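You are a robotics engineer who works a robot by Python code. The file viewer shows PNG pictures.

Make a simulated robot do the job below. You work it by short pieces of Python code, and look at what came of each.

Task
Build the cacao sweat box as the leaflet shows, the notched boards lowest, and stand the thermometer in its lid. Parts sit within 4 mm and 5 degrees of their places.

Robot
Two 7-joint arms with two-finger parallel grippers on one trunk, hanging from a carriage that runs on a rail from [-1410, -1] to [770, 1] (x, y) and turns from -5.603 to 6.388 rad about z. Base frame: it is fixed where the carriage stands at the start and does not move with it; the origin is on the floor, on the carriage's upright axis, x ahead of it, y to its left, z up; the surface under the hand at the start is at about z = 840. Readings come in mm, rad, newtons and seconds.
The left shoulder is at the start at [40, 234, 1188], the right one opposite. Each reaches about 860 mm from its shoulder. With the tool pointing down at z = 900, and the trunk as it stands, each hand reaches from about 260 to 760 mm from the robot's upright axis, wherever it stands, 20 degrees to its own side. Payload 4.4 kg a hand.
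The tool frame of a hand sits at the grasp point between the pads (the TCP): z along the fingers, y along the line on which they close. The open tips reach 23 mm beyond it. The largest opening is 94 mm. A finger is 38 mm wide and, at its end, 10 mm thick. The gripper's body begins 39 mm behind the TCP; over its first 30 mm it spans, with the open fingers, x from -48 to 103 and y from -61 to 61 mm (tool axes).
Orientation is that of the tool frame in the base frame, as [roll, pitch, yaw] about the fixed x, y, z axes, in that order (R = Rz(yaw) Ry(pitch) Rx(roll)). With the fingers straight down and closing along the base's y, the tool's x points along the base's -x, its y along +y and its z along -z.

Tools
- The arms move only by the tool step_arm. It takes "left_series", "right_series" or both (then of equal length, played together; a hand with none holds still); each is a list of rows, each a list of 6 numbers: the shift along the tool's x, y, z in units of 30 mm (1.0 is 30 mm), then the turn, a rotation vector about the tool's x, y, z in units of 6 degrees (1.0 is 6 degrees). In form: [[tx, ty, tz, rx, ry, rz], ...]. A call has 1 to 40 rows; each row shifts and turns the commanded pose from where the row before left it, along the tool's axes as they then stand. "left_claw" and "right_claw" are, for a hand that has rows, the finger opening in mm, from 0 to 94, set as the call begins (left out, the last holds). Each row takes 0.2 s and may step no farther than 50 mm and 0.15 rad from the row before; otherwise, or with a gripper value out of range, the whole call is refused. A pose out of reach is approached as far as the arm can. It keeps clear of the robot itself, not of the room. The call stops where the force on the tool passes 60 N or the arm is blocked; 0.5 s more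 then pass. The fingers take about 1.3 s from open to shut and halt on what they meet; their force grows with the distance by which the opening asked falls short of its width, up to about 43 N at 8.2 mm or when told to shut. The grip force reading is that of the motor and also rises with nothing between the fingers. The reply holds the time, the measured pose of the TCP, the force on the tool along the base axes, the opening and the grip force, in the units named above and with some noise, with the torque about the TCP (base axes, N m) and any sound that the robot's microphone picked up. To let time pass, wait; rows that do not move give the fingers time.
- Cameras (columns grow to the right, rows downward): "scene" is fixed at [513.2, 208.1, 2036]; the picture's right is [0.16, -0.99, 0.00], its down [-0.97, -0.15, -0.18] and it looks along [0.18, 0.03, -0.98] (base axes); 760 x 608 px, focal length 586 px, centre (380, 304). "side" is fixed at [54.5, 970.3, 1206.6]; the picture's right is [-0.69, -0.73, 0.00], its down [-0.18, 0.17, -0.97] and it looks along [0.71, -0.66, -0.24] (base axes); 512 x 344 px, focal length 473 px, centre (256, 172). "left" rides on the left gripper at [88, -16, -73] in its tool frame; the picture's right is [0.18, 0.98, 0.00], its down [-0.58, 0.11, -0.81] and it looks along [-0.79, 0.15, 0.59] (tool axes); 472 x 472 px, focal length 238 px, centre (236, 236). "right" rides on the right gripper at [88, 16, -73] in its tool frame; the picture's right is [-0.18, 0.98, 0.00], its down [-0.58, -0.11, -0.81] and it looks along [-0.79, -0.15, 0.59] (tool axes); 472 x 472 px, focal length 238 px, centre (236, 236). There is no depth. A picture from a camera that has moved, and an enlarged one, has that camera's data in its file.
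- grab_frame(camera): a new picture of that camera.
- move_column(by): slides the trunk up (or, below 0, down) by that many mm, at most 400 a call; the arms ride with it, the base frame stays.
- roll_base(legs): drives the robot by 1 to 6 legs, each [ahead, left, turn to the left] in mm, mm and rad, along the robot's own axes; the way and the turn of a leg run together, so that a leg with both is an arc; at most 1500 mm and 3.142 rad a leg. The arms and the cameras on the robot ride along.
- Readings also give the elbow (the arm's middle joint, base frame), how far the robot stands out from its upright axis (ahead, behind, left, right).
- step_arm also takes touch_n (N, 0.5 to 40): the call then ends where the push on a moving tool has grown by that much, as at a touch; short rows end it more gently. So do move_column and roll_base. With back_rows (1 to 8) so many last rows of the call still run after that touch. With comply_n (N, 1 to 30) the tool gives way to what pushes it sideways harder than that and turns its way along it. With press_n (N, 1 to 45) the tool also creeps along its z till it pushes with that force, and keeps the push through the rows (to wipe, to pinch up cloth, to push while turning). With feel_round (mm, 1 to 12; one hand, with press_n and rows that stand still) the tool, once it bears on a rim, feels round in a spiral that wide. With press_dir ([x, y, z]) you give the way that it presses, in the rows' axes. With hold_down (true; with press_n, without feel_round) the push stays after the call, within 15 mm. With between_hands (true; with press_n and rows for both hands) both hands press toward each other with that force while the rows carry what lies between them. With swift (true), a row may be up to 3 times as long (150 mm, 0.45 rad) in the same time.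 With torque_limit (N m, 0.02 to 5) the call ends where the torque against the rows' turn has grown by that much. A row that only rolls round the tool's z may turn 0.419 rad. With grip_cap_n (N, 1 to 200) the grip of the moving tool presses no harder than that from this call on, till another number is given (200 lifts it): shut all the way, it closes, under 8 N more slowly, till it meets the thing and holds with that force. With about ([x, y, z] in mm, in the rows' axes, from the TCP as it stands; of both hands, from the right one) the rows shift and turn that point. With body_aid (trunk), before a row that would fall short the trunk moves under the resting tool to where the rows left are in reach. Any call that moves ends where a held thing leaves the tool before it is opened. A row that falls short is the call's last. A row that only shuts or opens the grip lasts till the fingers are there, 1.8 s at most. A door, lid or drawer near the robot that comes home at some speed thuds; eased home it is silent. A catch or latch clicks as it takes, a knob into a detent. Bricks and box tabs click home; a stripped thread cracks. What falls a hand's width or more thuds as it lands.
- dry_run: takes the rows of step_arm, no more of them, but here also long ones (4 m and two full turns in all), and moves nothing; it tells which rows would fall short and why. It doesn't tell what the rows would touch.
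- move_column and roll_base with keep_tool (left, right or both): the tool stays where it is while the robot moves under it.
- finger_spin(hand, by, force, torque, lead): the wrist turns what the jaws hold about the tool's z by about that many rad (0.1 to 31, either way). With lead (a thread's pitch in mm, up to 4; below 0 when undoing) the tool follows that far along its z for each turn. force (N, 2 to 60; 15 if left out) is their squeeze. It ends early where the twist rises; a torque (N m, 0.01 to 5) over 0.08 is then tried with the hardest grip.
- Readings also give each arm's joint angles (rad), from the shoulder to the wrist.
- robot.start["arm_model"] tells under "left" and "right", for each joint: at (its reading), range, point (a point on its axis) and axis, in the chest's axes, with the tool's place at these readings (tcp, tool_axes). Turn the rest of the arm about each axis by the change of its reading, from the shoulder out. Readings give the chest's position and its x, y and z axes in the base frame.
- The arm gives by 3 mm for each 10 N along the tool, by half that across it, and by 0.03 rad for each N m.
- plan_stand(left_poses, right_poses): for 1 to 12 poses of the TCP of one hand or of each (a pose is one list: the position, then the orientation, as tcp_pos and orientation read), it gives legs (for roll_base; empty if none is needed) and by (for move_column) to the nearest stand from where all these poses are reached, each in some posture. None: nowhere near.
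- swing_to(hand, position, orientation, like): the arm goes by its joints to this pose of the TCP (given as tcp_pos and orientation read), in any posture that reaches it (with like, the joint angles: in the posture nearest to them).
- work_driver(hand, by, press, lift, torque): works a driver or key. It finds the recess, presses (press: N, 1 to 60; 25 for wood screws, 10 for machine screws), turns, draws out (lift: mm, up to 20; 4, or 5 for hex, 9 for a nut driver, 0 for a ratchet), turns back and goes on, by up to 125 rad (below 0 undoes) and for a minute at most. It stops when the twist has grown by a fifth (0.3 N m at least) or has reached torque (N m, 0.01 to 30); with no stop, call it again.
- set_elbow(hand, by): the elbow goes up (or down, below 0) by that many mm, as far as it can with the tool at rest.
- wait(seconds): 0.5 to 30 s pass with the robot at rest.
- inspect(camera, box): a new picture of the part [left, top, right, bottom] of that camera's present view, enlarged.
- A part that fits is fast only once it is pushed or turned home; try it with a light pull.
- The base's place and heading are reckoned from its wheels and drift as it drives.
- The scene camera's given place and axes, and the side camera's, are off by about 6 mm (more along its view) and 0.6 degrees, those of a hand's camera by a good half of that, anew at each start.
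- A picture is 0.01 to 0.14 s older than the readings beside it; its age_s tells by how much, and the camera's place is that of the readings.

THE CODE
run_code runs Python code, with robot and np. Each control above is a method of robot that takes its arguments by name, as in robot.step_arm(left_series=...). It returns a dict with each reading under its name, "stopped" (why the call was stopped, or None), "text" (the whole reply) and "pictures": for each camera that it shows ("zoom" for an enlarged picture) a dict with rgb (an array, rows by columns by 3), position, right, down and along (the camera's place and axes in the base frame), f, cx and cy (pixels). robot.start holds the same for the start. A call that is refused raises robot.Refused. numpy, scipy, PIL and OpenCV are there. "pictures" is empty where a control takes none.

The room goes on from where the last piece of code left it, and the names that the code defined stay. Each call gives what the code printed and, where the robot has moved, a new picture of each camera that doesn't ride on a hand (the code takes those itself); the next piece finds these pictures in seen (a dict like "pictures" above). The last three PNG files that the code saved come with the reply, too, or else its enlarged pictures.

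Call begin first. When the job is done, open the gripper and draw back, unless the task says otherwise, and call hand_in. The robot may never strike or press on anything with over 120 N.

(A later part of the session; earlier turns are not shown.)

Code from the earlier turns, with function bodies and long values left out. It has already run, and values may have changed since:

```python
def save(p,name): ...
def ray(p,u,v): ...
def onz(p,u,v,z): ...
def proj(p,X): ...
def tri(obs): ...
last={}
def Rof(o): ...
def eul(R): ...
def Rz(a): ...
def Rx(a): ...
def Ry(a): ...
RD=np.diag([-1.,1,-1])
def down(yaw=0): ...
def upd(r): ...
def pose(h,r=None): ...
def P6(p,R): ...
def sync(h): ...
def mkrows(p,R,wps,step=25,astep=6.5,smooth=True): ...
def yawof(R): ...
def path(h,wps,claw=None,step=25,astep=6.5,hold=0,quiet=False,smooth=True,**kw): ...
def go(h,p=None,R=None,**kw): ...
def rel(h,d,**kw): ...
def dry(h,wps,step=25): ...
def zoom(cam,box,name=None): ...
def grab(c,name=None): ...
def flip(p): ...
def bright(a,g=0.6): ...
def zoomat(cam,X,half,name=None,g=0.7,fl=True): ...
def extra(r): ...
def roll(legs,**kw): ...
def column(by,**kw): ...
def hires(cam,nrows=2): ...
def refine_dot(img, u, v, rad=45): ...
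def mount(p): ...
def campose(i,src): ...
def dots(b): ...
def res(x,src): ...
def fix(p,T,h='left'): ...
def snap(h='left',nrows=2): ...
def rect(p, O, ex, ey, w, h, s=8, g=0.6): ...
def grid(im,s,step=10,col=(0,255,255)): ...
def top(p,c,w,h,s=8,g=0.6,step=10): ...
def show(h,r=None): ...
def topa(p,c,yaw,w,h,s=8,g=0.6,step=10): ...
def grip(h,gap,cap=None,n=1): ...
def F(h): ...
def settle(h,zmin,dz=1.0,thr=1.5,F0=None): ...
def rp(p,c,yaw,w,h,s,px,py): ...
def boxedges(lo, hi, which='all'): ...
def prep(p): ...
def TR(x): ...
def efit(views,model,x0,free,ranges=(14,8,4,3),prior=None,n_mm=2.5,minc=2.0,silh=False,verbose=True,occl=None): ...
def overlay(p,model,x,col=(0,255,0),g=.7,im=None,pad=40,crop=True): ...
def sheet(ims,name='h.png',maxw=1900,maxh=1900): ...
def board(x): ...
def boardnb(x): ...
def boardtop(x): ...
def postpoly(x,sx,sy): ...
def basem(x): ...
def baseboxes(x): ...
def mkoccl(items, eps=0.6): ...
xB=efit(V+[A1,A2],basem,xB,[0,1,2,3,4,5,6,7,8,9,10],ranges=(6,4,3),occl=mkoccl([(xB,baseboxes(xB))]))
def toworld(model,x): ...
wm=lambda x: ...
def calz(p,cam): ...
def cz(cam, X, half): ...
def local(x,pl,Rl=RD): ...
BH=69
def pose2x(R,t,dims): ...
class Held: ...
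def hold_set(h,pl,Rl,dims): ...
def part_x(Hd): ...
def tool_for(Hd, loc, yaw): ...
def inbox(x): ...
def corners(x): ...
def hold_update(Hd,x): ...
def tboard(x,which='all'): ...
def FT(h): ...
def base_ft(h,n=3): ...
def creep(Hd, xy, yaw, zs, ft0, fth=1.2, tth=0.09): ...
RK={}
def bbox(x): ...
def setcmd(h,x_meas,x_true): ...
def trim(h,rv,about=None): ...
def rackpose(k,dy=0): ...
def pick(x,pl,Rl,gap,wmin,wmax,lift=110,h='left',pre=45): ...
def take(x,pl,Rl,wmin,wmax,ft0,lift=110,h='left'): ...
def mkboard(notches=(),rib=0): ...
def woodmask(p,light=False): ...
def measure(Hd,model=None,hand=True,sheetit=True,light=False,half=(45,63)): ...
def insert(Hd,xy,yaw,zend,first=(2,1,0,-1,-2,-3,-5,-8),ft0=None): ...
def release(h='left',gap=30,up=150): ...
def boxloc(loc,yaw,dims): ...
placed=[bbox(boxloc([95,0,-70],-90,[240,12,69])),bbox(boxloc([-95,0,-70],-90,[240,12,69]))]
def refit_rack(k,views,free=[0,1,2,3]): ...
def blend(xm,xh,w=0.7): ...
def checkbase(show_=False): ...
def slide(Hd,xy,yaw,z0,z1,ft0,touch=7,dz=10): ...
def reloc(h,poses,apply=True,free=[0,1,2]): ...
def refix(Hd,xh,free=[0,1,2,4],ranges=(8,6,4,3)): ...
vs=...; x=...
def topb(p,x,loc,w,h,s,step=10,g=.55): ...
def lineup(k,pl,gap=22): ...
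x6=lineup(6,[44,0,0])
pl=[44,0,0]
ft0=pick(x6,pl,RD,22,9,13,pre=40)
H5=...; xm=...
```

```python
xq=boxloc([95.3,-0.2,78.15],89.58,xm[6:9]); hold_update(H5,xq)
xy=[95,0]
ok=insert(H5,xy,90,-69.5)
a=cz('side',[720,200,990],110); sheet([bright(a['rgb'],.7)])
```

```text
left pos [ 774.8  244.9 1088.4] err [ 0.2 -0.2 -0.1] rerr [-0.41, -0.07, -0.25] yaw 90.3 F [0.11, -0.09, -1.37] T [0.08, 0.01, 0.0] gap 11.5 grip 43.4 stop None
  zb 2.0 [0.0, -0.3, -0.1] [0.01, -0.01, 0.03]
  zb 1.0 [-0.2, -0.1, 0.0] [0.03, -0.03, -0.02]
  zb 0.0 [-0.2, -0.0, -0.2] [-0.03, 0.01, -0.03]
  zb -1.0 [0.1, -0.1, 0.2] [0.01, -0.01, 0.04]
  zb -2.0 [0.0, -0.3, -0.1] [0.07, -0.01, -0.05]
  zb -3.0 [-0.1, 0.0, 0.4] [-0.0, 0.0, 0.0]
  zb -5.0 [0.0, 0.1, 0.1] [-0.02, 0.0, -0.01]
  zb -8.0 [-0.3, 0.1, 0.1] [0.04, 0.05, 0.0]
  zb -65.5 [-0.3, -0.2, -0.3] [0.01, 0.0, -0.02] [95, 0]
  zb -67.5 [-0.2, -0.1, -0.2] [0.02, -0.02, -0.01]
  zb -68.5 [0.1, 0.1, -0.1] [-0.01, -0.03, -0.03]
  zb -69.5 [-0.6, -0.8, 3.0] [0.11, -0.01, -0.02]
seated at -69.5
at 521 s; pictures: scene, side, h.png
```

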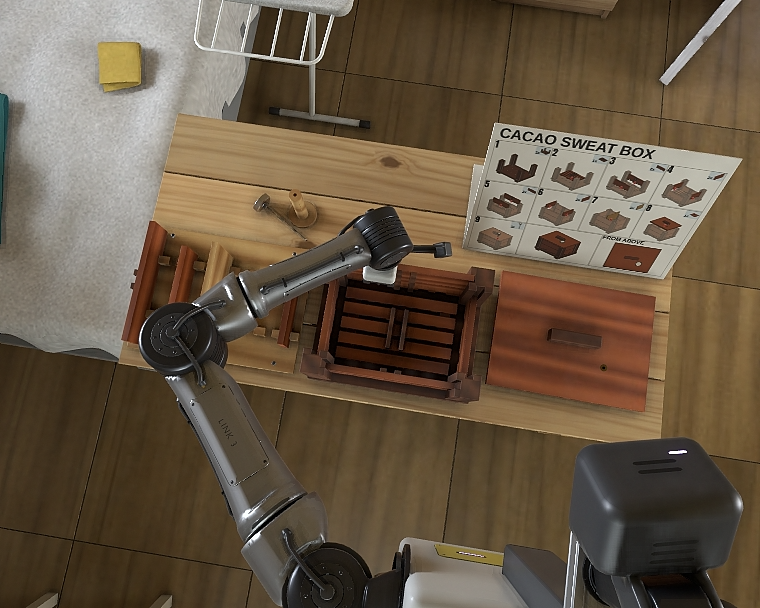

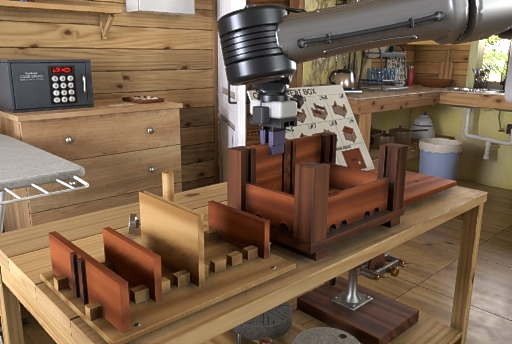

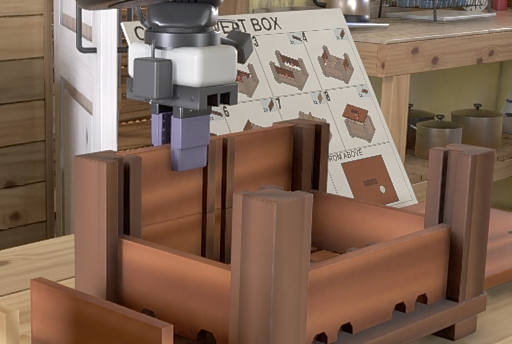

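```python
release(up=90)
placed.append(bbox(boxloc([95,0,-0.5],90,[240,12,69])))
trim('left',[0,0,-0.22])
go('left',[700,480,1110],down(0))
def lineup(k,pl,gap=22,dys=(-45,45)):
    y=RK[k][1]; ab=[]
    for dy in dys:
        go('left',[640,y+dy,1085],down(0)@Ry(10),claw=94,hold=2); ab.append(snap())
    occ=mkoccl([bbox(RK[j]) for j in RK if j!=k]); x0=rackpose(k); x0[2]=921 if k!=4 else 969.5; x0[0]=694.5
    best=efit(ab,boardnb,x0,[0,1,2,3],ranges=(20,14,8,4,3),occl=occ,n_mm=1.5); RK[k]=best; x=rackpose(k); x[3]=(best[3]+xB[3])/2
    go('left',*local(x,np.array(pl)+[0,0,62]),claw=gap,hold=6)
    p=snap(); x_=efit([p],boardtop,x,[1],ranges=(14,8,4,3)); print('hover dy',x_[1]-x[1])
    sheet([overlay(q,board,x) for q in ab+[p]]); x[1]=x_[1]
    return x
x1=lineup(1,[44,0,0],dys=(-50,10))
```

```text
left pos [ 775.2  244.6 1015.7] err [ 0.7 -0.8  0.7] rerr [-0.18, 0.06, -0.25] yaw 90.3 F [-0.39, 0.06, -0.19] T [0.03, -0.01, 0.0] gap 29.5 grip 0.1 stop None
left pos [ 774.   244.3 1055.3] err [-0.5 -1.1  0.3] rerr [-0.18, 0.0, -0.25] yaw 90.3 F [0.1, 0.4, -0.3] T [0.03, 0.0, -0.04] gap 29.5 grip 0.0 stop None
left pos [ 775.6  245.1 1105.5] err [ 1.1 -0.3  0.5] rerr [-0.18, 0.06, -0.25] yaw 90.3 F [0.1, 0.0, -0.6] T [0.03, 0.0, -0.02] gap 29.5 grip 0.1 stop None
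left pos [ 698.6  479.6 1108.5] err [-1.4 -0.4 -1.5] rerr [-0.38, 0.06, -0.15] yaw -0.1 F [0.2, 0.5, 0.4] T [0.03, -0.03, 0.01] gap 29.5 grip 0.0 stop None
left pos [ 638.8  665.1 1082.6] err [-1.2 -0.5 -2.4] rerr [-0.2, -0.09, 0.18] yaw 0.2 F [-0.16, -0.05, -0.36] T [-0.01, 0.03, 0.04] gap 93.9 grip 0.0 stop None
left pos [ 638.5  725.2 1081.7] err [-1.5 -0.4 -3.3] rerr [-0.2, -0.09, 0.18] yaw 0.2 F [0.28, 0.32, 0.08] T [-0.03, 0.03, -0.03] gap 93.9 grip 0.1 stop None
fit [694.63, 714.68, 921.65, -0.12, 0.03, 0.18, 240.0, 11.8, 69.0] n 708 med px 0.54 [(389, 0.59), (319, 0.4)]
left pos [738.3 713.9 980.2] err [-0.4 -0.6 -3.4] rerr [-0.27, 0.2, 0.15] yaw 0.1 F [-0.07, -0.13, -0.16] T [0.02, 0.01, 0.0] gap 21.6 grip 0.1 stop None
fit [694.63, 715.17, 921.65, -0.0, 0.03, 0.18, 240.0, 11.8, 69.0] n 87 med px 0.37 [(87, 0.37)]
hover dy 0.4938458630624609
at 539 s; pictures: scene, side, h.png
```

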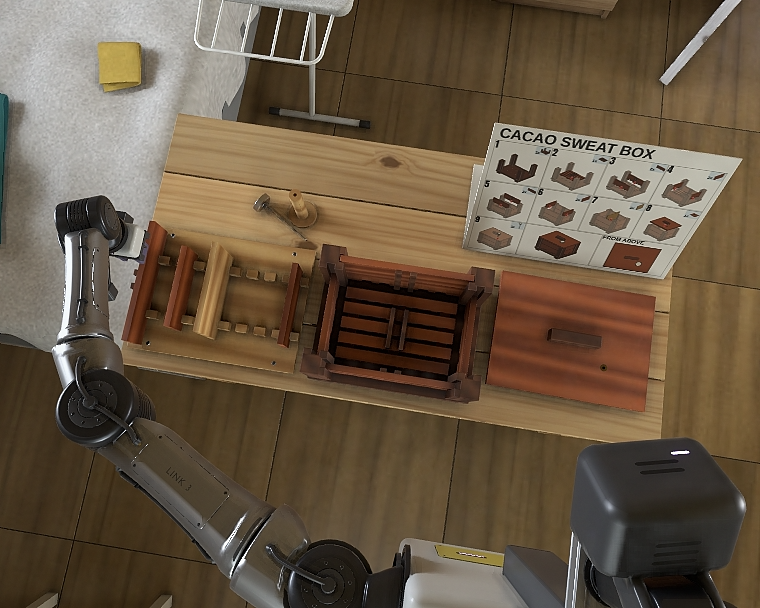

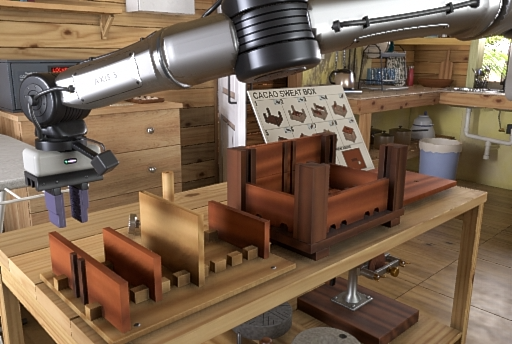

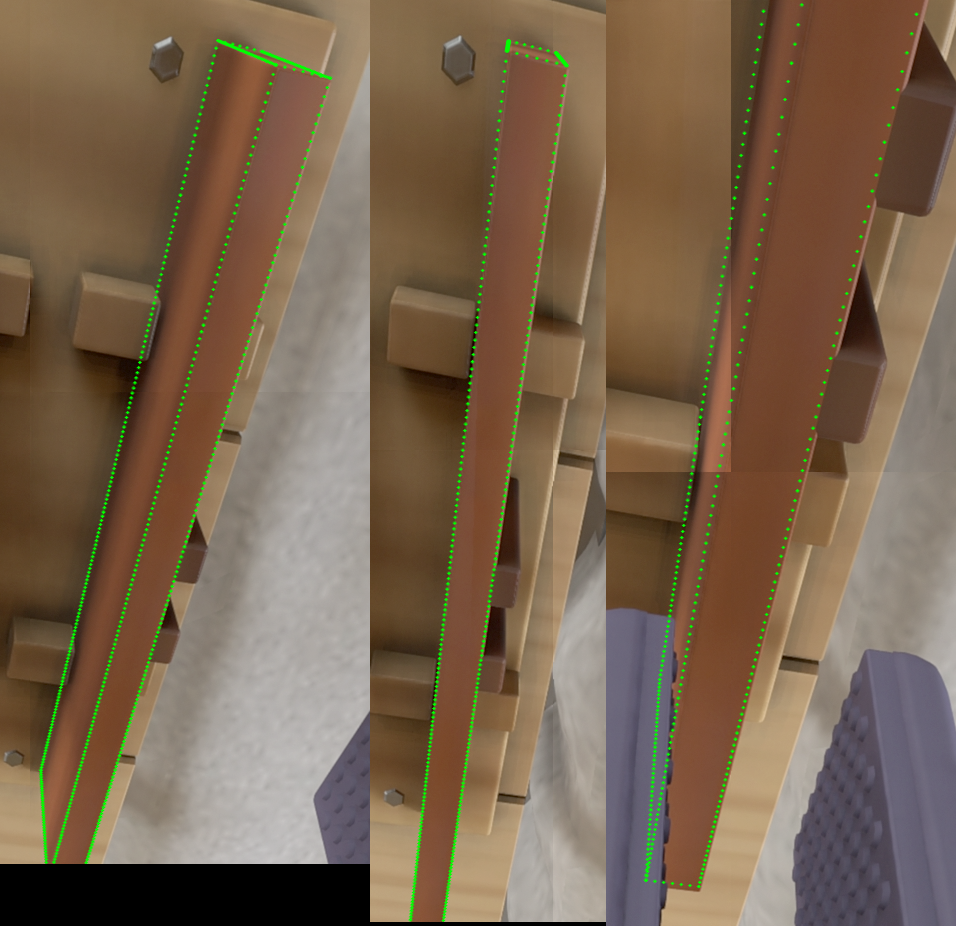

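```python
pl=[44,0,1]
ft0=pick(x1,pl,RD,22,9,13,pre=40)
if ft0 is not None:
    H6=take(x1,pl,RD,9,13,ft0,lift=150)
    if H6 is not None and not last['stopped']:
        del RK[1]
        H6.model=mkboard((),1)
        hov=tool_for(H6,[-95,0,BH+10],-90)
        wps=[([735,690,1118],down(0)),([660,330,1118],down(-50)),(hov[0]+[0,0,20],hov[1]),hov]
        d=dry('left',wps+[tool_for(H6,[-95,0,-1],-90)])
        if 'every row' in d['text']:
            path('left',wps,step=22,hold=2)
            xh,xm=measure(H6); xm2=refix(H6,xh)
print(last['left_joint angles'])
```

```text
left pos [737.3 713.2 959.6] err [-1.3 -1.8 -3. ] rerr [-0.27, 0.2, 0.15] yaw 0.1 F [0.04, 0.24, 0.1] T [0.01, 0.03, -0.01] gap 21.6 grip 0.0 stop None
left pos [737.8 713.4 919.1] err [-0.8 -1.8 -3.5] rerr [-0.27, 0.2, 0.21] yaw 0.2 F [0.09, 0.6, -0.1] T [-0.02, 0.0, -0.03] gap 21.6 grip 0.2 stop None
left pos [737.9 713.6 919.3] err [-0.7 -1.6 -3.3] rerr [-0.27, 0.2, 0.21] yaw 0.2 F [0.53, -0.1, 0.32] T [-0.03, 0.0, 0.01] gap 11.2 grip 42.7 stop None
ft after grip [0.76, 0.06, 0.26, -0.02, 0.0, 0.02]
left pos [737.  713.2 944.6] err [-1.6 -1.9 -3. ] rerr [-0.27, 0.08, 0.21] yaw 0.2 F [0.19, 0.01, -1.68] T [-0.03, -0.05, -0.01] gap 11.2 grip 43.4 stop None
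left pos [ 736.   715.1 1069.7] err [-2.7  0.4 -2.9] rerr [-0.27, 0.08, 0.21] yaw 0.2 F [0.14, 0.26, -1.47] T [0.01, -0.02, 0.01] gap 11.2 grip 43.0 stop None
19 rows: every row is in reach
left pos [ 585.6  155.2 1095.9] err [ 0.2 -1.3  1.4] rerr [-0.47, 0.0, 0.07] yaw -89.8 F [0.22, -0.45, -1.51] T [-0.08, -0.01, 0.0] gap 11.2 grip 42.9 stop None
fit [586.28, 199.93, 1093.75, -89.76, -0.2, -0.68, 240.0, 11.8, 69.0] n 462 med px 0.35 [(220, 0.34), (186, 0.29), (5, 0.76), (51, 0.68)]
expected [-95.0, 0.0, 79.0, -90.0, 0.0, 0.0] 
hand cam [-94.4, -1.0, 77.93, -90.1, 0.0, 0.1] 
fixed    [-94.01, -0.62, 79.16, -89.87, -0.38, -0.65] 
bottom ends (fixed) [[-95.06, 118.92, 9.36], [-94.51, -121.08, 10.97]] (hand) [[-94.07, 119.0, 8.93], [-94.5, -121.0, 8.93]]
fit [585.8, 199.73, 1093.78, -89.99, -0.21, 0.02, 240.0, 11.8, 69.0] n 592 med px 0.57 [(258, 0.51), (214, 0.57), (70, 0.55), (50, 2.15)]
fixed    [-94.49, -0.82, 79.19, -90.1, -0.39, 0.05] bottom ends [[-94.22, 118.72, 9.38], [-94.65, -121.28, 11.0]]
[1.367, 0.803, -1.45, 2.457, 1.461, -1.658, 0.075]
at 561 s; pictures: scene, side, h.png
```

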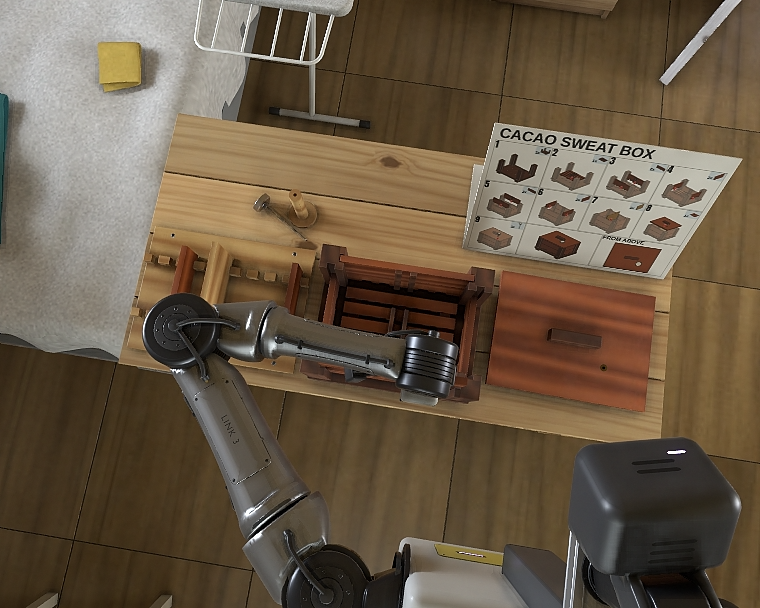

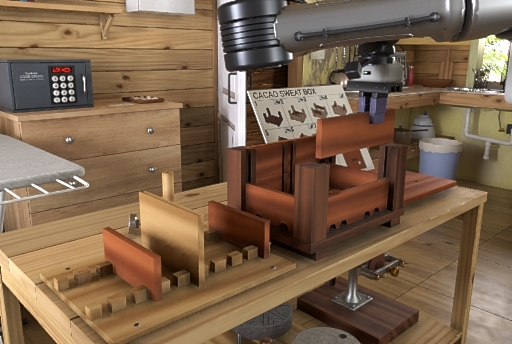

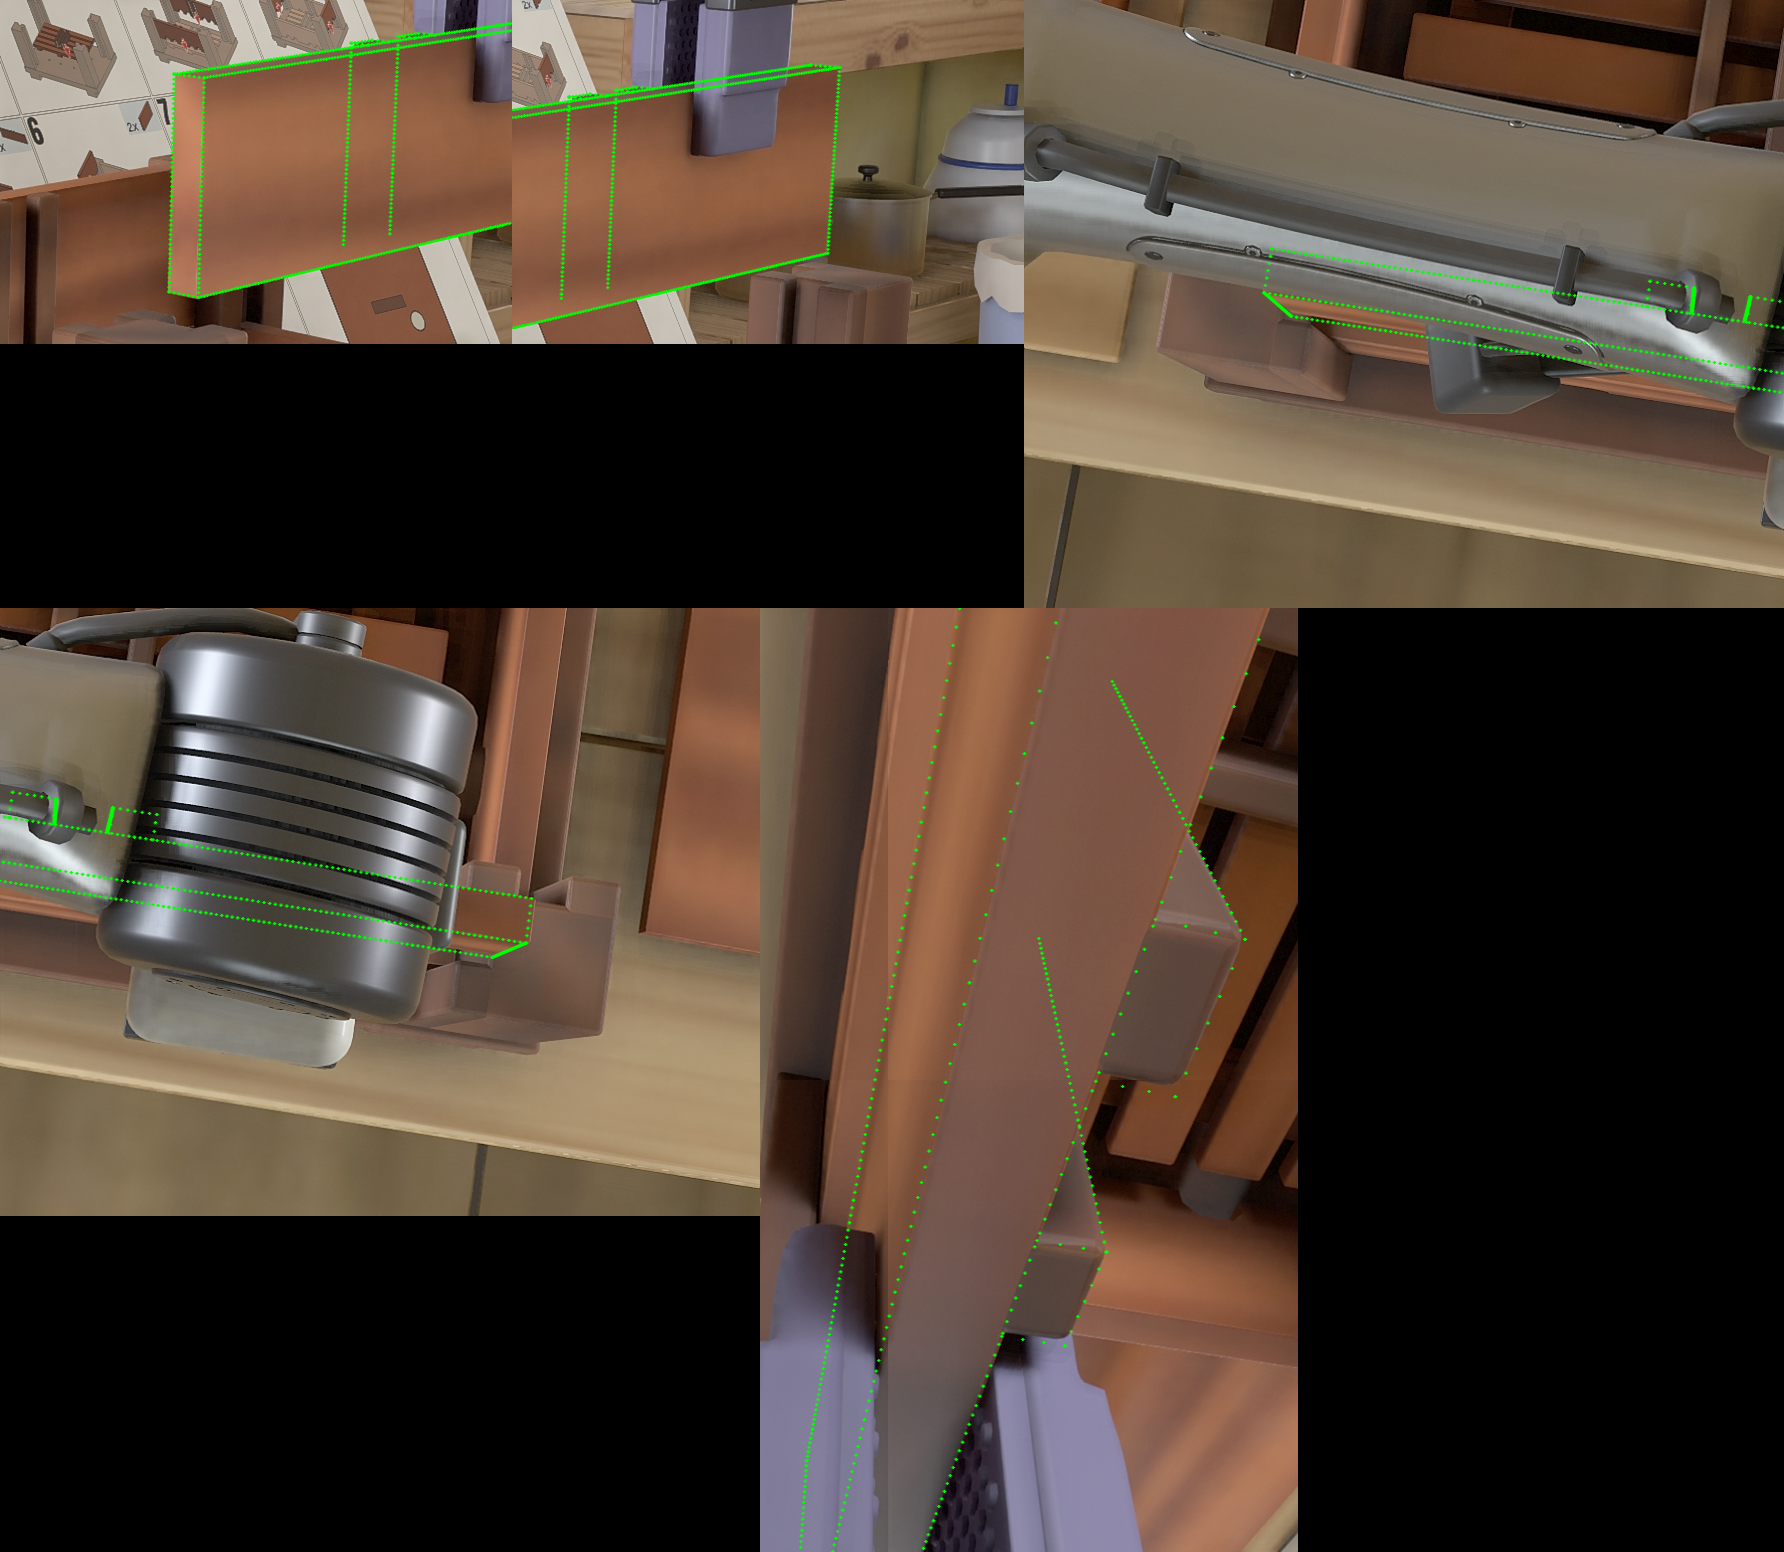

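```python
xq=(xm+xm2)/2; hold_update(H6,xq)
xy=[-95,0]
ok=insert(H6,xy,-90,-69.5)
a=cz('side',[650,200,990],110); sheet([bright(a['rgb'],.7)])
```

```text
left pos [ 584.7  157.  1088.2] err [ 0.1 -0.3  0.2] rerr [-0.39, -0.17, 0.14] yaw -89.8 F [-0.23, 0.12, -2.07] T [-0.09, 0.01, 0.02] gap 11.2 grip 42.6 stop None
  zb 2.0 [0.1, 0.3, 0.2] [-0.03, 0.02, 0.0]
  zb 1.0 [-0.2, 0.3, -0.3] [0.0, 0.06, 0.02]
  zb 0.0 [-0.2, 0.2, -0.2] [-0.02, 0.01, 0.0]
  zb -1.0 [-0.1, 0.4, 0.4] [0.0, 0.04, 0.01]
  zb -2.0 [-0.6, 0.2, -0.1] [-0.03, 0.06, 0.01]
  zb -3.0 [0.3, 0.4, 0.1] [-0.03, 0.03, 0.02]
  zb -5.0 [-0.0, 0.3, 0.2] [-0.05, 0.04, 0.02]
  zb -8.0 [-1.0, 0.4, -0.0] [-0.03, 0.15, -0.08]
CONTACT at -8
at 572 s; pictures: scene, side, h.png
```

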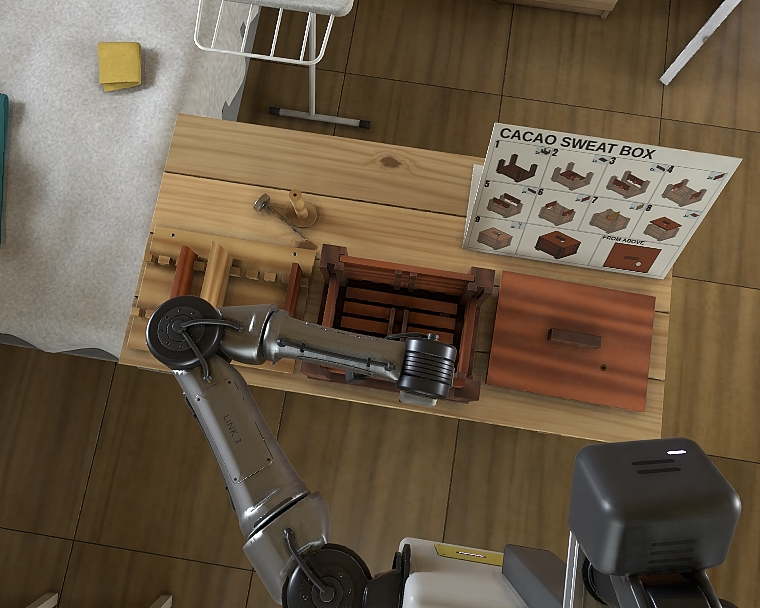

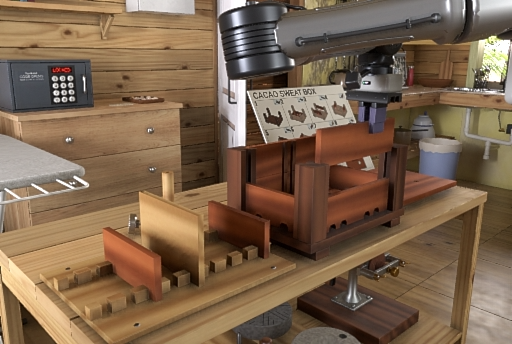

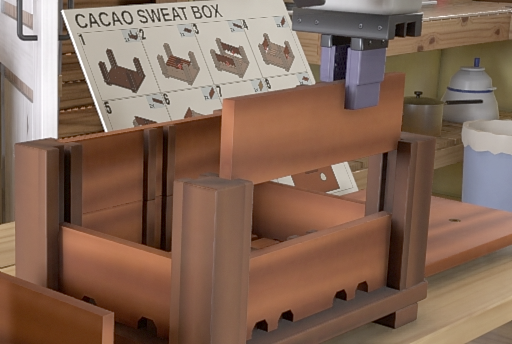

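```python
xy=[-95.7,0]
go('left',*tool_for(H6,[*xy,-8+BH],-90),hold=3)
if slide(H6,xy,-90,-8,-65,H6.ft0):
    zc=creep(H6,xy,-90,np.arange(-67.5,-75,-1.),H6.ft0,fth=1.3,tth=0.35); print('seated',zc)
a=cz('side',[650,200,990],110); sheet([bright(a['rgb'],.7)])
```

```text
left pos [ 585.1  156.9 1077.3] err [ 1.2 -0.4  1.3] rerr [-0.33, -0.11, 0.14] yaw -89.8 F [-0.66, 0.19, -1.02] T [-0.07, 0.03, -0.02] gap 11.2 grip 42.8 stop None
  zb -65.0 [-0.1, 0.6, -0.3] [-0.02, 0.04, 0.04] [-95.7, 0.0]
  zb -67.5 [-0.2, 0.3, -0.1] [-0.02, 0.05, 0.02]
  zb -68.5 [-0.4, 0.4, 0.1] [-0.03, 0.02, 0.03]
  zb -69.5 [-0.1, 0.2, 0.8] [-0.01, 0.02, 0.05]
  zb -70.5 [-0.5, 0.6, 4.4] [0.01, 0.07, 0.01]
seated -70.5
at 584 s; pictures: scene, side, h.png
```

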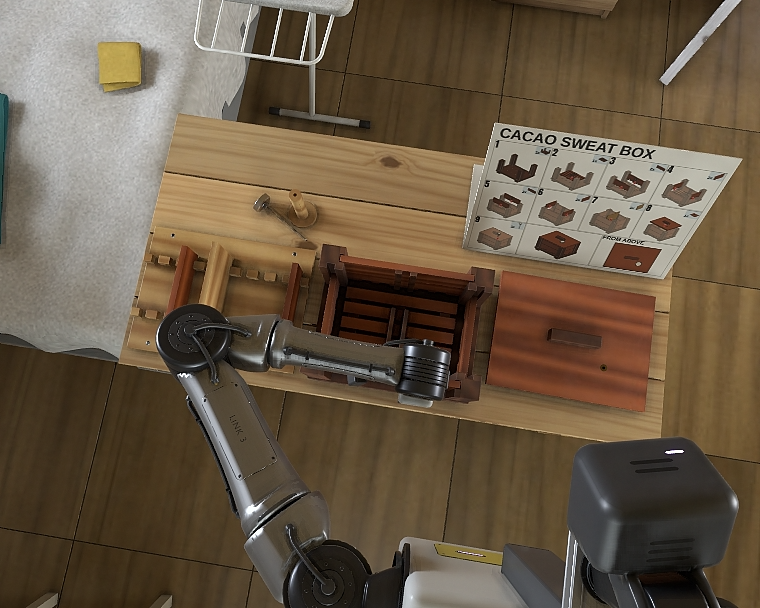

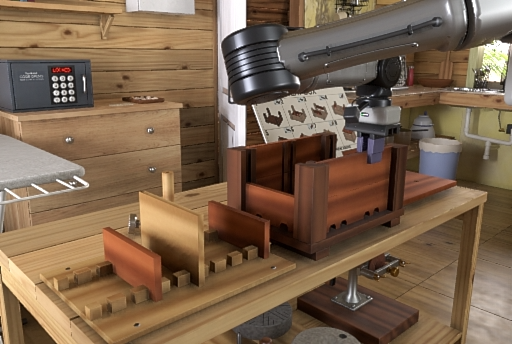

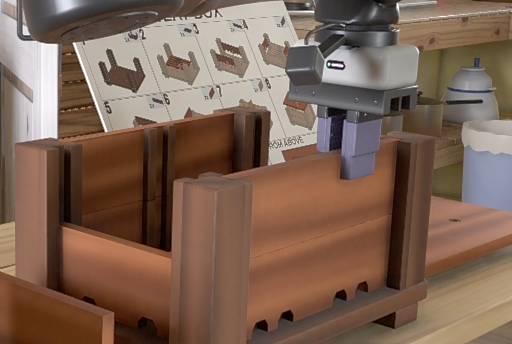

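```python
rel('left',[0,0,0.7],hold=1)
release(up=90)
placed.append(bbox(boxloc([-95,0,-0.5],-90,[240,12,69])))
go('left',[620,300,1110],down(-20))
x8=lineup(8,[0,0,0],dys=(-10,60))
```

```text
left pos [ 583.3  157.8 1016.4] err [-0.6  0.3  2.2] rerr [-0.33, -0.11, 0.14] yaw -89.8 F [-0.6, -0.1, 3.3] T [-0.04, 0.05, 0.0] gap 11.2 grip 42.8 stop None
left pos [ 583.3  157.8 1016.4] err [-0.6  0.3  2.2] rerr [-0.33, -0.11, 0.14] yaw -89.8 F [0.16, -0.01, -0.04] T [0.0, -0.03, -0.04] gap 29.5 grip 0.1 stop None
left pos [ 585.2  156.5 1055. ] err [ 1.3 -1.   0.8] rerr [-0.33, -0.11, 0.14] yaw -89.8 F [0.8, -0.3, -0.1] T [0.0, -0.01, 0.0] gap 29.5 grip 0.0 stop None
left pos [ 582.8  157.6 1105.8] err [-1.1  0.1  1.6] rerr [-0.33, -0.11, 0.14] yaw -89.8 F [0.3, 0.5, -0.4] T [-0.02, -0.01, 0.01] gap 29.5 grip 0.1 stop None
left pos [ 620.8  301.5 1109.6] err [ 0.8  1.5 -0.4] rerr [-0.25, 0.09, 0.08] yaw -19.9 F [-0.1, 0.2, -1.4] T [-0.02, 0.01, 0.0] gap 29.5 grip 0.0 stop None
left pos [ 639.9  409.4 1084.8] err [-0.1  0.4 -0.2] rerr [-0.48, -0.09, 0.18] yaw 0.2 F [-0.15, 0.2, -0.17] T [-0.02, 0.01, -0.01] gap 93.4 grip 0.1 stop None
left pos [ 639.6  479.3 1084.3] err [-0.4  0.3 -0.7] rerr [-0.49, -0.2, 0.05] yaw 0.0 F [-0.02, 0.65, 0.08] T [-0.03, -0.04, 0.04] gap 93.4 grip 0.1 stop None
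fit [693.9, 419.55, 920.43, -0.07, 0.03, 0.18, 160.2, 11.8, 69.0] n 715 med px 0.40 [(357, 0.4), (358, 0.4)]
left pos [694.3 418.2 982.7] err [ 0.4 -1.2  0.3] rerr [-0.27, 0.08, 0.02] yaw 0.0 F [0.31, 0.16, 0.02] T [0.01, -0.03, -0.03] gap 22.4 grip 0.0 stop None
fit [693.9, 418.69, 920.43, 0.02, 0.03, 0.18, 160.2, 11.8, 69.0] n 92 med px 0.64 [(92, 0.64)]
hover dy -0.85084769990101
at 602 s; pictures: scene, side, h.png
```

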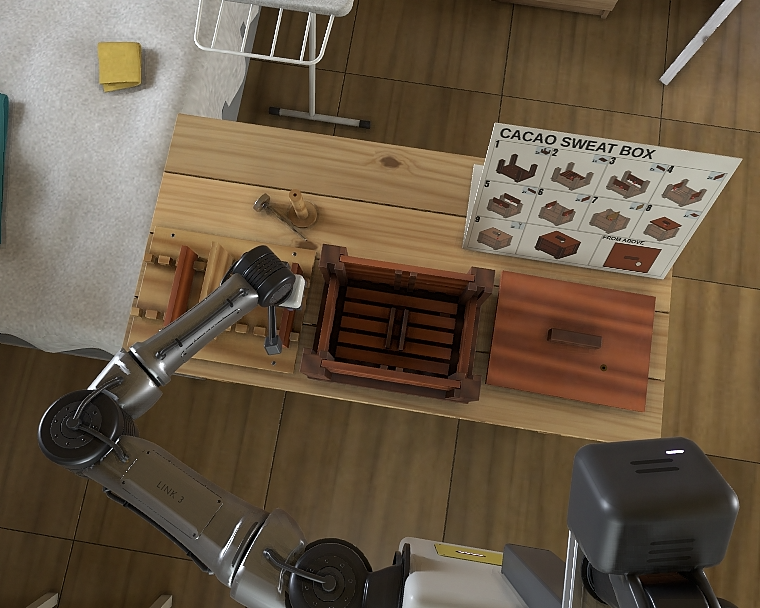

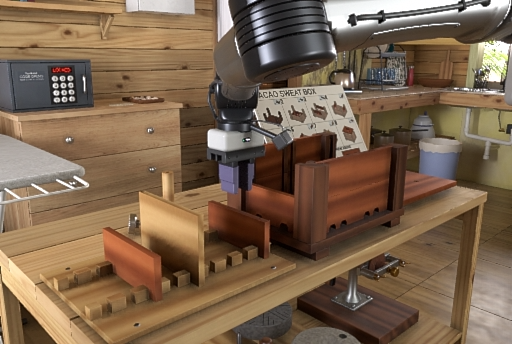

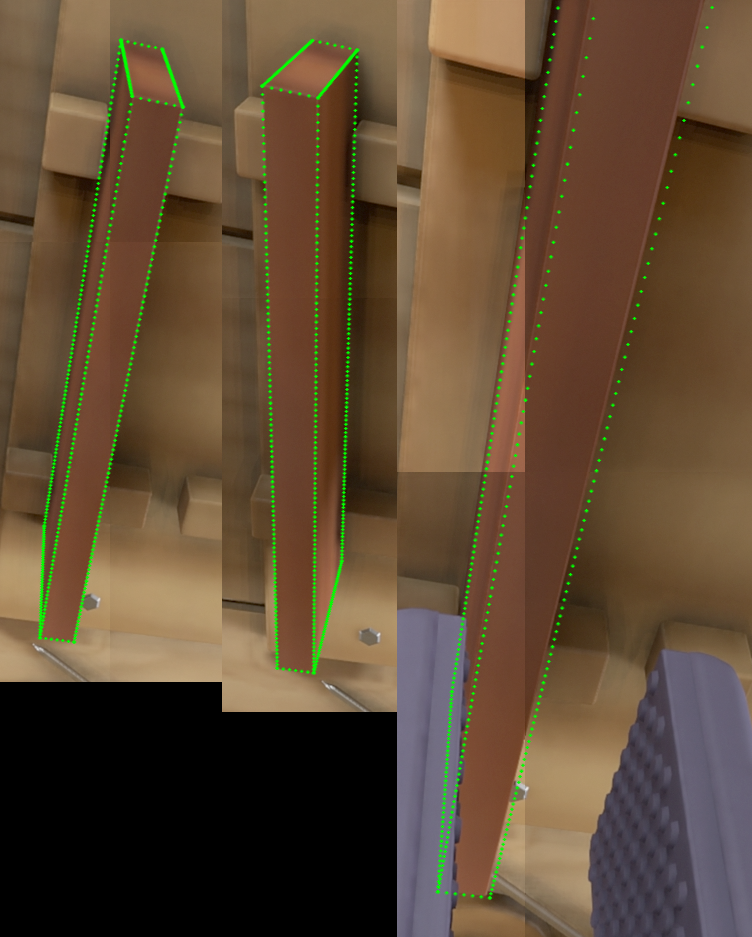

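```python
pl=[0,0,3]
ft0=pick(x8,pl,RD,22,9,13,pre=40)
if ft0 is not None:
    H7=take(x8,pl,RD,9,13,ft0,lift=195)
    if H7 is not None and not last['stopped']:
        del RK[8]
        H7.model=mkboard((),0)
        hov=tool_for(H7,[0,-134.5,BH+10],0)
        wps=[(hov[0]+[0,0,22],hov[1]),hov]
        d=dry('left',wps+[tool_for(H7,[0,-134.5,-1],0)])
        if 'every row' in d['text']:
            path('left',wps,step=22,hold=2)
            xh,xm=measure(H7); xm2=refix(H7,xh)
```

```text
left pos [694.1 417.9 962.7] err [ 0.2 -0.7 -0.7] rerr [-0.27, 0.08, 0.02] yaw 0.0 F [0.07, 0.06, -0.17] T [0.01, 0.01, 0.03] gap 22.4 grip 0.1 stop None
left pos [694.2 417.8 922.9] err [ 0.3 -0.9 -0.5] rerr [-0.27, 0.08, 0.02] yaw 0.0 F [-0.55, 0.02, -0.05] T [0.01, 0.01, -0.01] gap 22.4 grip 0.1 stop None
left pos [694.2 417.8 922.9] err [ 0.3 -0.9 -0.5] rerr [-0.27, 0.08, 0.02] yaw 0.0 F [-0.24, -0.24, -0.12] T [-0.02, 0.0, -0.03] gap 11.2 grip 43.2 stop None
ft after grip [-0.23, -0.18, -0.12, -0.04, -0.02, -0.04]
left pos [694.  417.3 948.7] err [ 0.1 -1.3  0.3] rerr [-0.27, 0.08, 0.02] yaw 0.0 F [-0.09, 0.18, -0.61] T [0.04, -0.02, 0.02] gap 11.2 grip 43.1 stop None
left pos [ 694.1  418.9 1119.3] err [0.1 0.8 0.9] rerr [-0.27, 0.08, 0.02] yaw 0.0 F [-0.39, 0.04, -0.49] T [-0.05, 0.0, 0.04] gap 11.2 grip 43.3 stop None
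11 rows: every row is in reach
left pos [ 680.4   66.9 1098. ] err [-0.1  0.7  1.9] rerr [-0.27, 0.08, -0.07] yaw 0.0 F [0.09, 0.64, -1.41] T [-0.02, 0.01, -0.02] gap 11.2 grip 42.9 stop None
fit [681.05, 68.01, 1092.24, 0.67, -0.02, 0.36, 160.2, 11.8, 69.0] n 417 med px 0.46 [(130, 0.44), (125, 0.4), (112, 0.48), (50, 0.76)]
expected [-0.0, -134.5, 79.0, 0.0, 0.0, -0.0] 
hand cam [0.0, -134.48, 79.05, -0.06, -0.0, -0.02] 
fixed    [0.52, -132.72, 78.12, 0.56, -0.05, 0.18] 
bottom ends (fixed) [[-79.52, -133.29, 9.05], [80.67, -131.72, 9.19]] (hand) [[-80.1, -134.42, 10.05], [80.1, -134.58, 10.05]]
fit [680.81, 67.81, 1092.23, 0.05, 0.06, 0.17, 160.2, 11.8, 69.0] n 470 med px 0.53 [(163, 0.52), (133, 0.57), (130, 0.32), (44, 1.18)]
fixed    [0.28, -132.92, 78.11, -0.06, 0.03, -0.01] bottom ends [[-79.86, -132.85, 9.14], [80.34, -133.02, 9.07]]
at 620 s; pictures: scene, side, h.png
```

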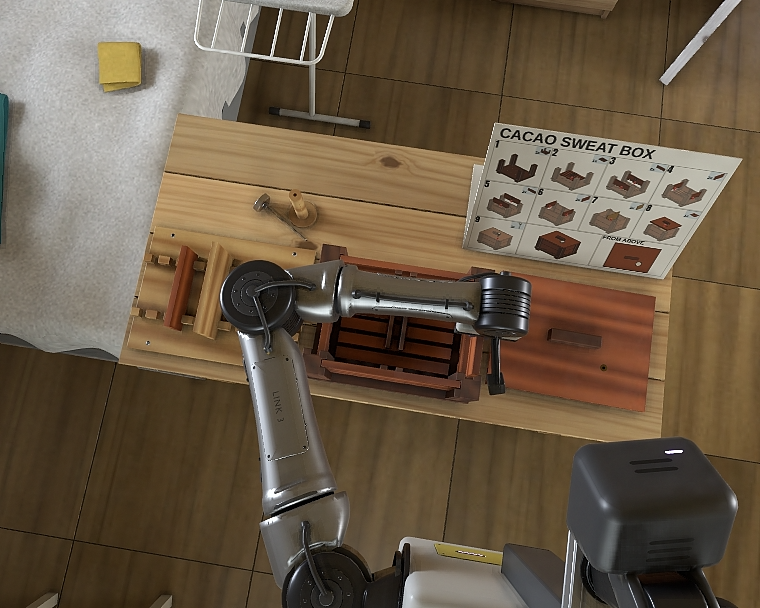

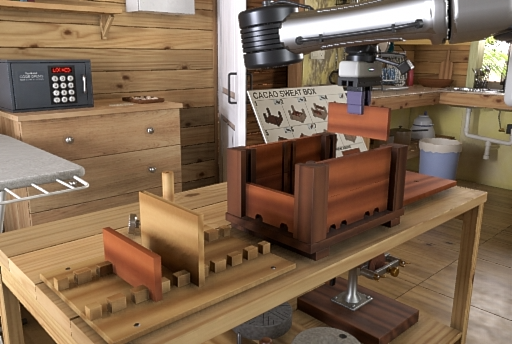

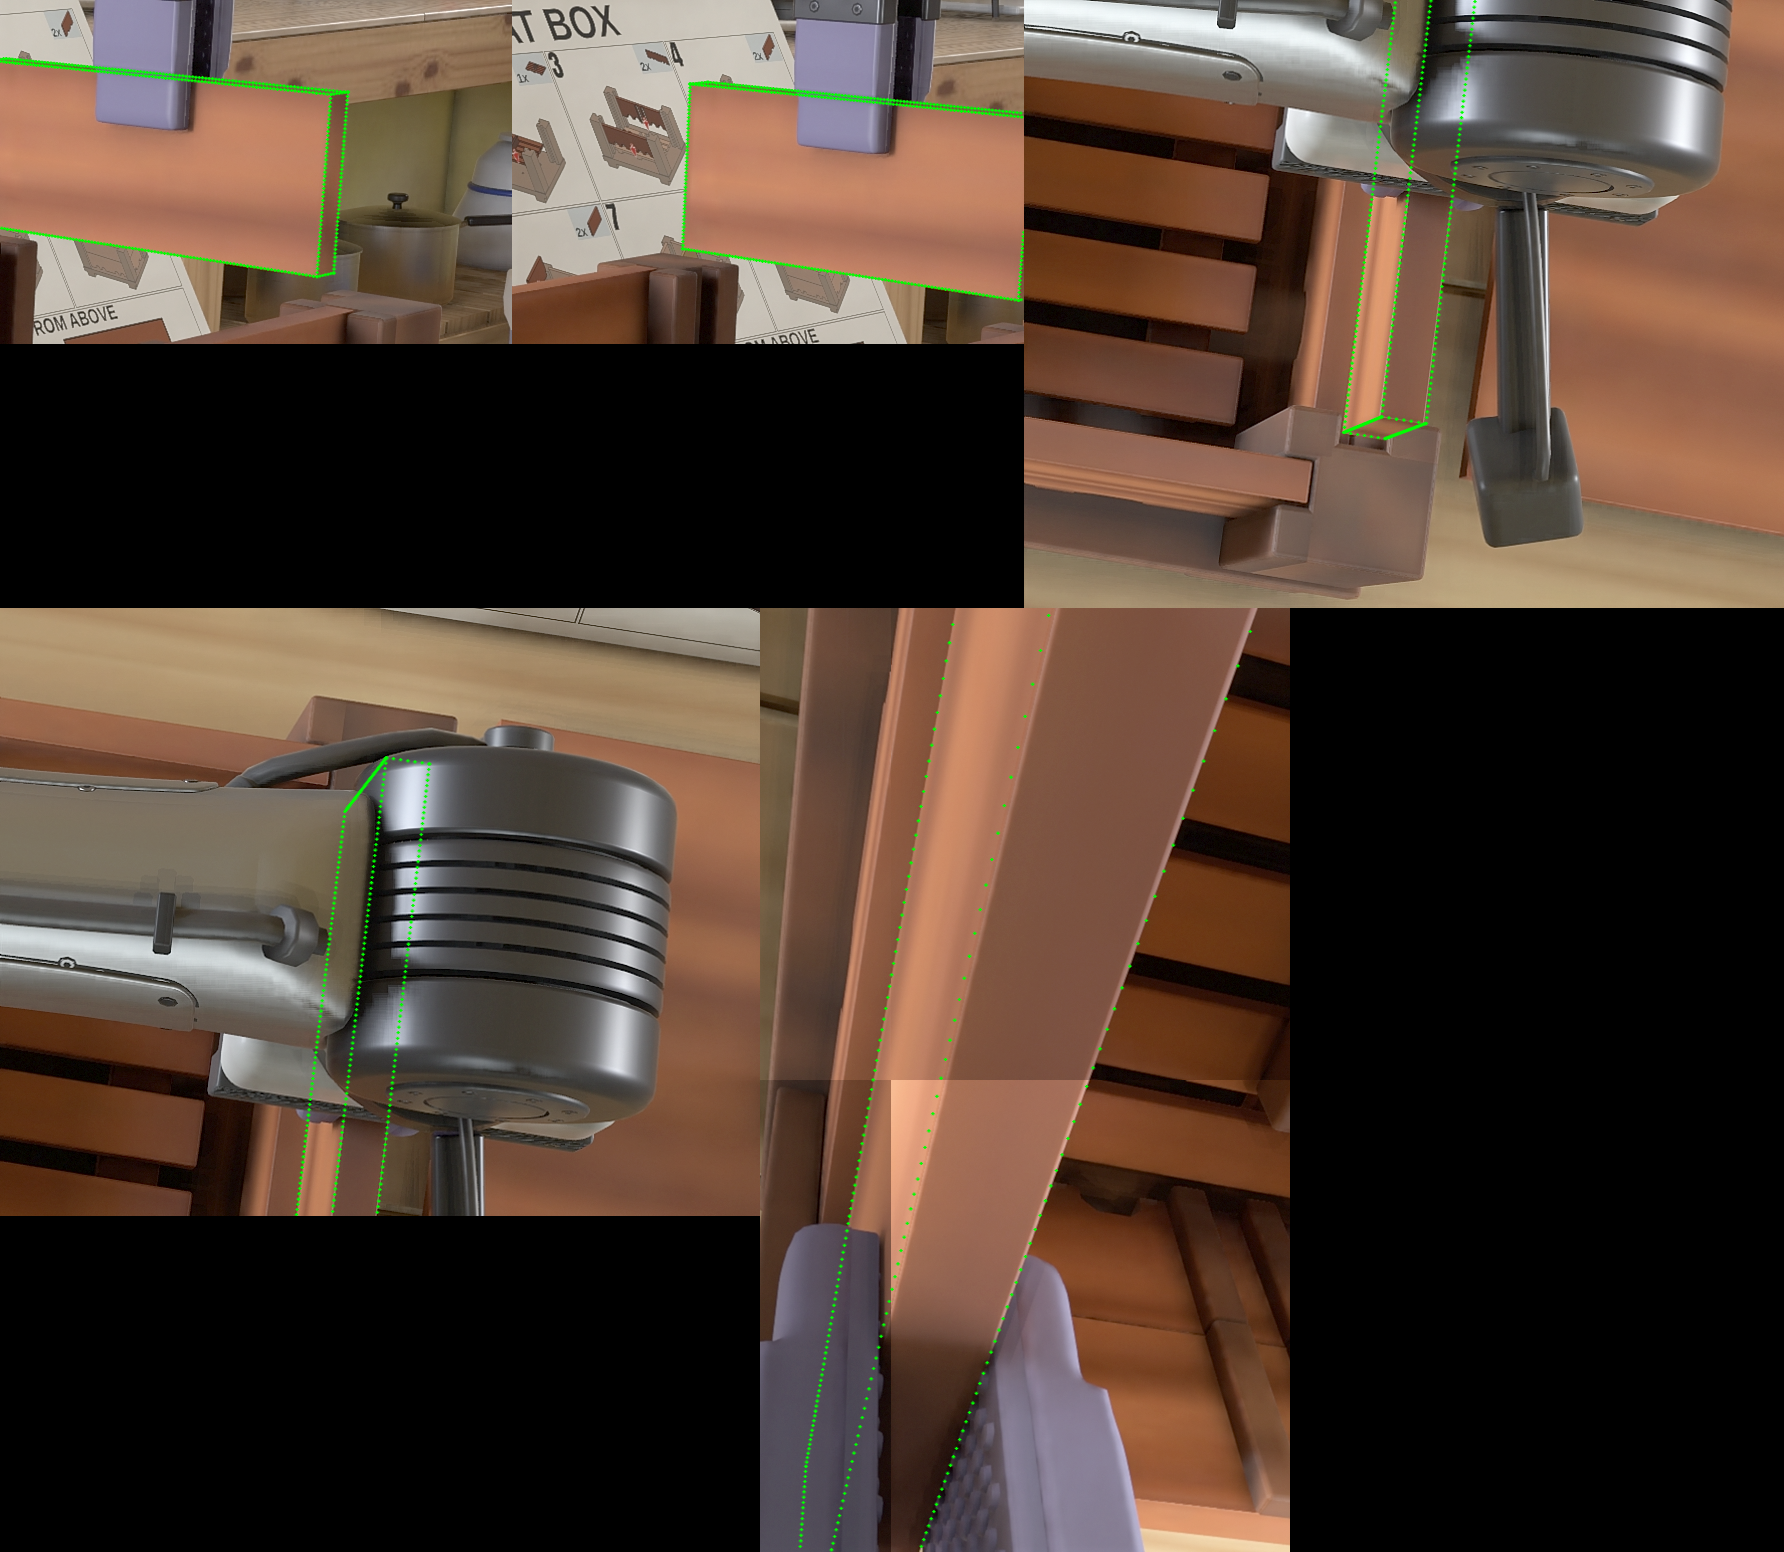

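```python
xq=xm2.copy(); xq[3]+=0.15; hold_update(H7,xq)
def creep(Hd,xy,yaw,zs,ft0,fth=1.2,tth=0.09):
    for z in zs:
        r=go(Hd.h,*tool_for(Hd,[xy[0],xy[1],z+Hd.dims[2]],yaw),hold=4,quiet=True,step=5)
        d=FT(Hd.h)-ft0; lat=np.hypot(d[0],d[1])
        print('  zb %.1f'%z,np.round(d[:3],1).tolist(),np.round(d[3:],2).tolist())
        if r['stopped'] or d[2]>fth or lat>3 or (np.hypot(d[3],d[4])>tth and d[2]>0.5): return z
        if lat>0.8 and d[2]<0.6:
            s=d[:2]/lat*(0.25+0.15*lat); xy[0]+=s[0]; xy[1]+=s[1]
    return None
xy=[0,-134.5]
ok=insert(H7,xy,0,-69.5)
a=cz('side',[680,150,990],110); sheet([bright(a['rgb'],.7)])
```

```text
left pos [ 680.6   64.6 1092.3] err [ 0.3 -0.1  1.3] rerr [-0.28, 0.11, 0.02] yaw 0.0 F [-0.07, 0.18, -0.88] T [-0.01, -0.01, -0.01] gap 11.2 grip 43.1 stop None
  zb 2.0 [0.4, 0.2, 0.0] [-0.02, -0.01, -0.02]
  zb 1.0 [0.0, 0.1, 0.0] [-0.01, -0.0, 0.0]
  zb 0.0 [-0.2, 0.0, 0.0] [-0.02, -0.02, -0.01]
  zb -1.0 [-0.0, 0.2, 0.1] [-0.02, 0.01, 0.03]
  zb -2.0 [-0.0, -0.1, 0.2] [-0.07, -0.03, 0.0]
  zb -3.0 [-0.5, 0.1, 0.2] [-0.01, -0.0, -0.01]
  zb -5.0 [-2.7, -0.1, 0.7] [-0.01, 0.13, 0.01]
CONTACT at -5
at 630 s; pictures: scene, side, h.png
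```

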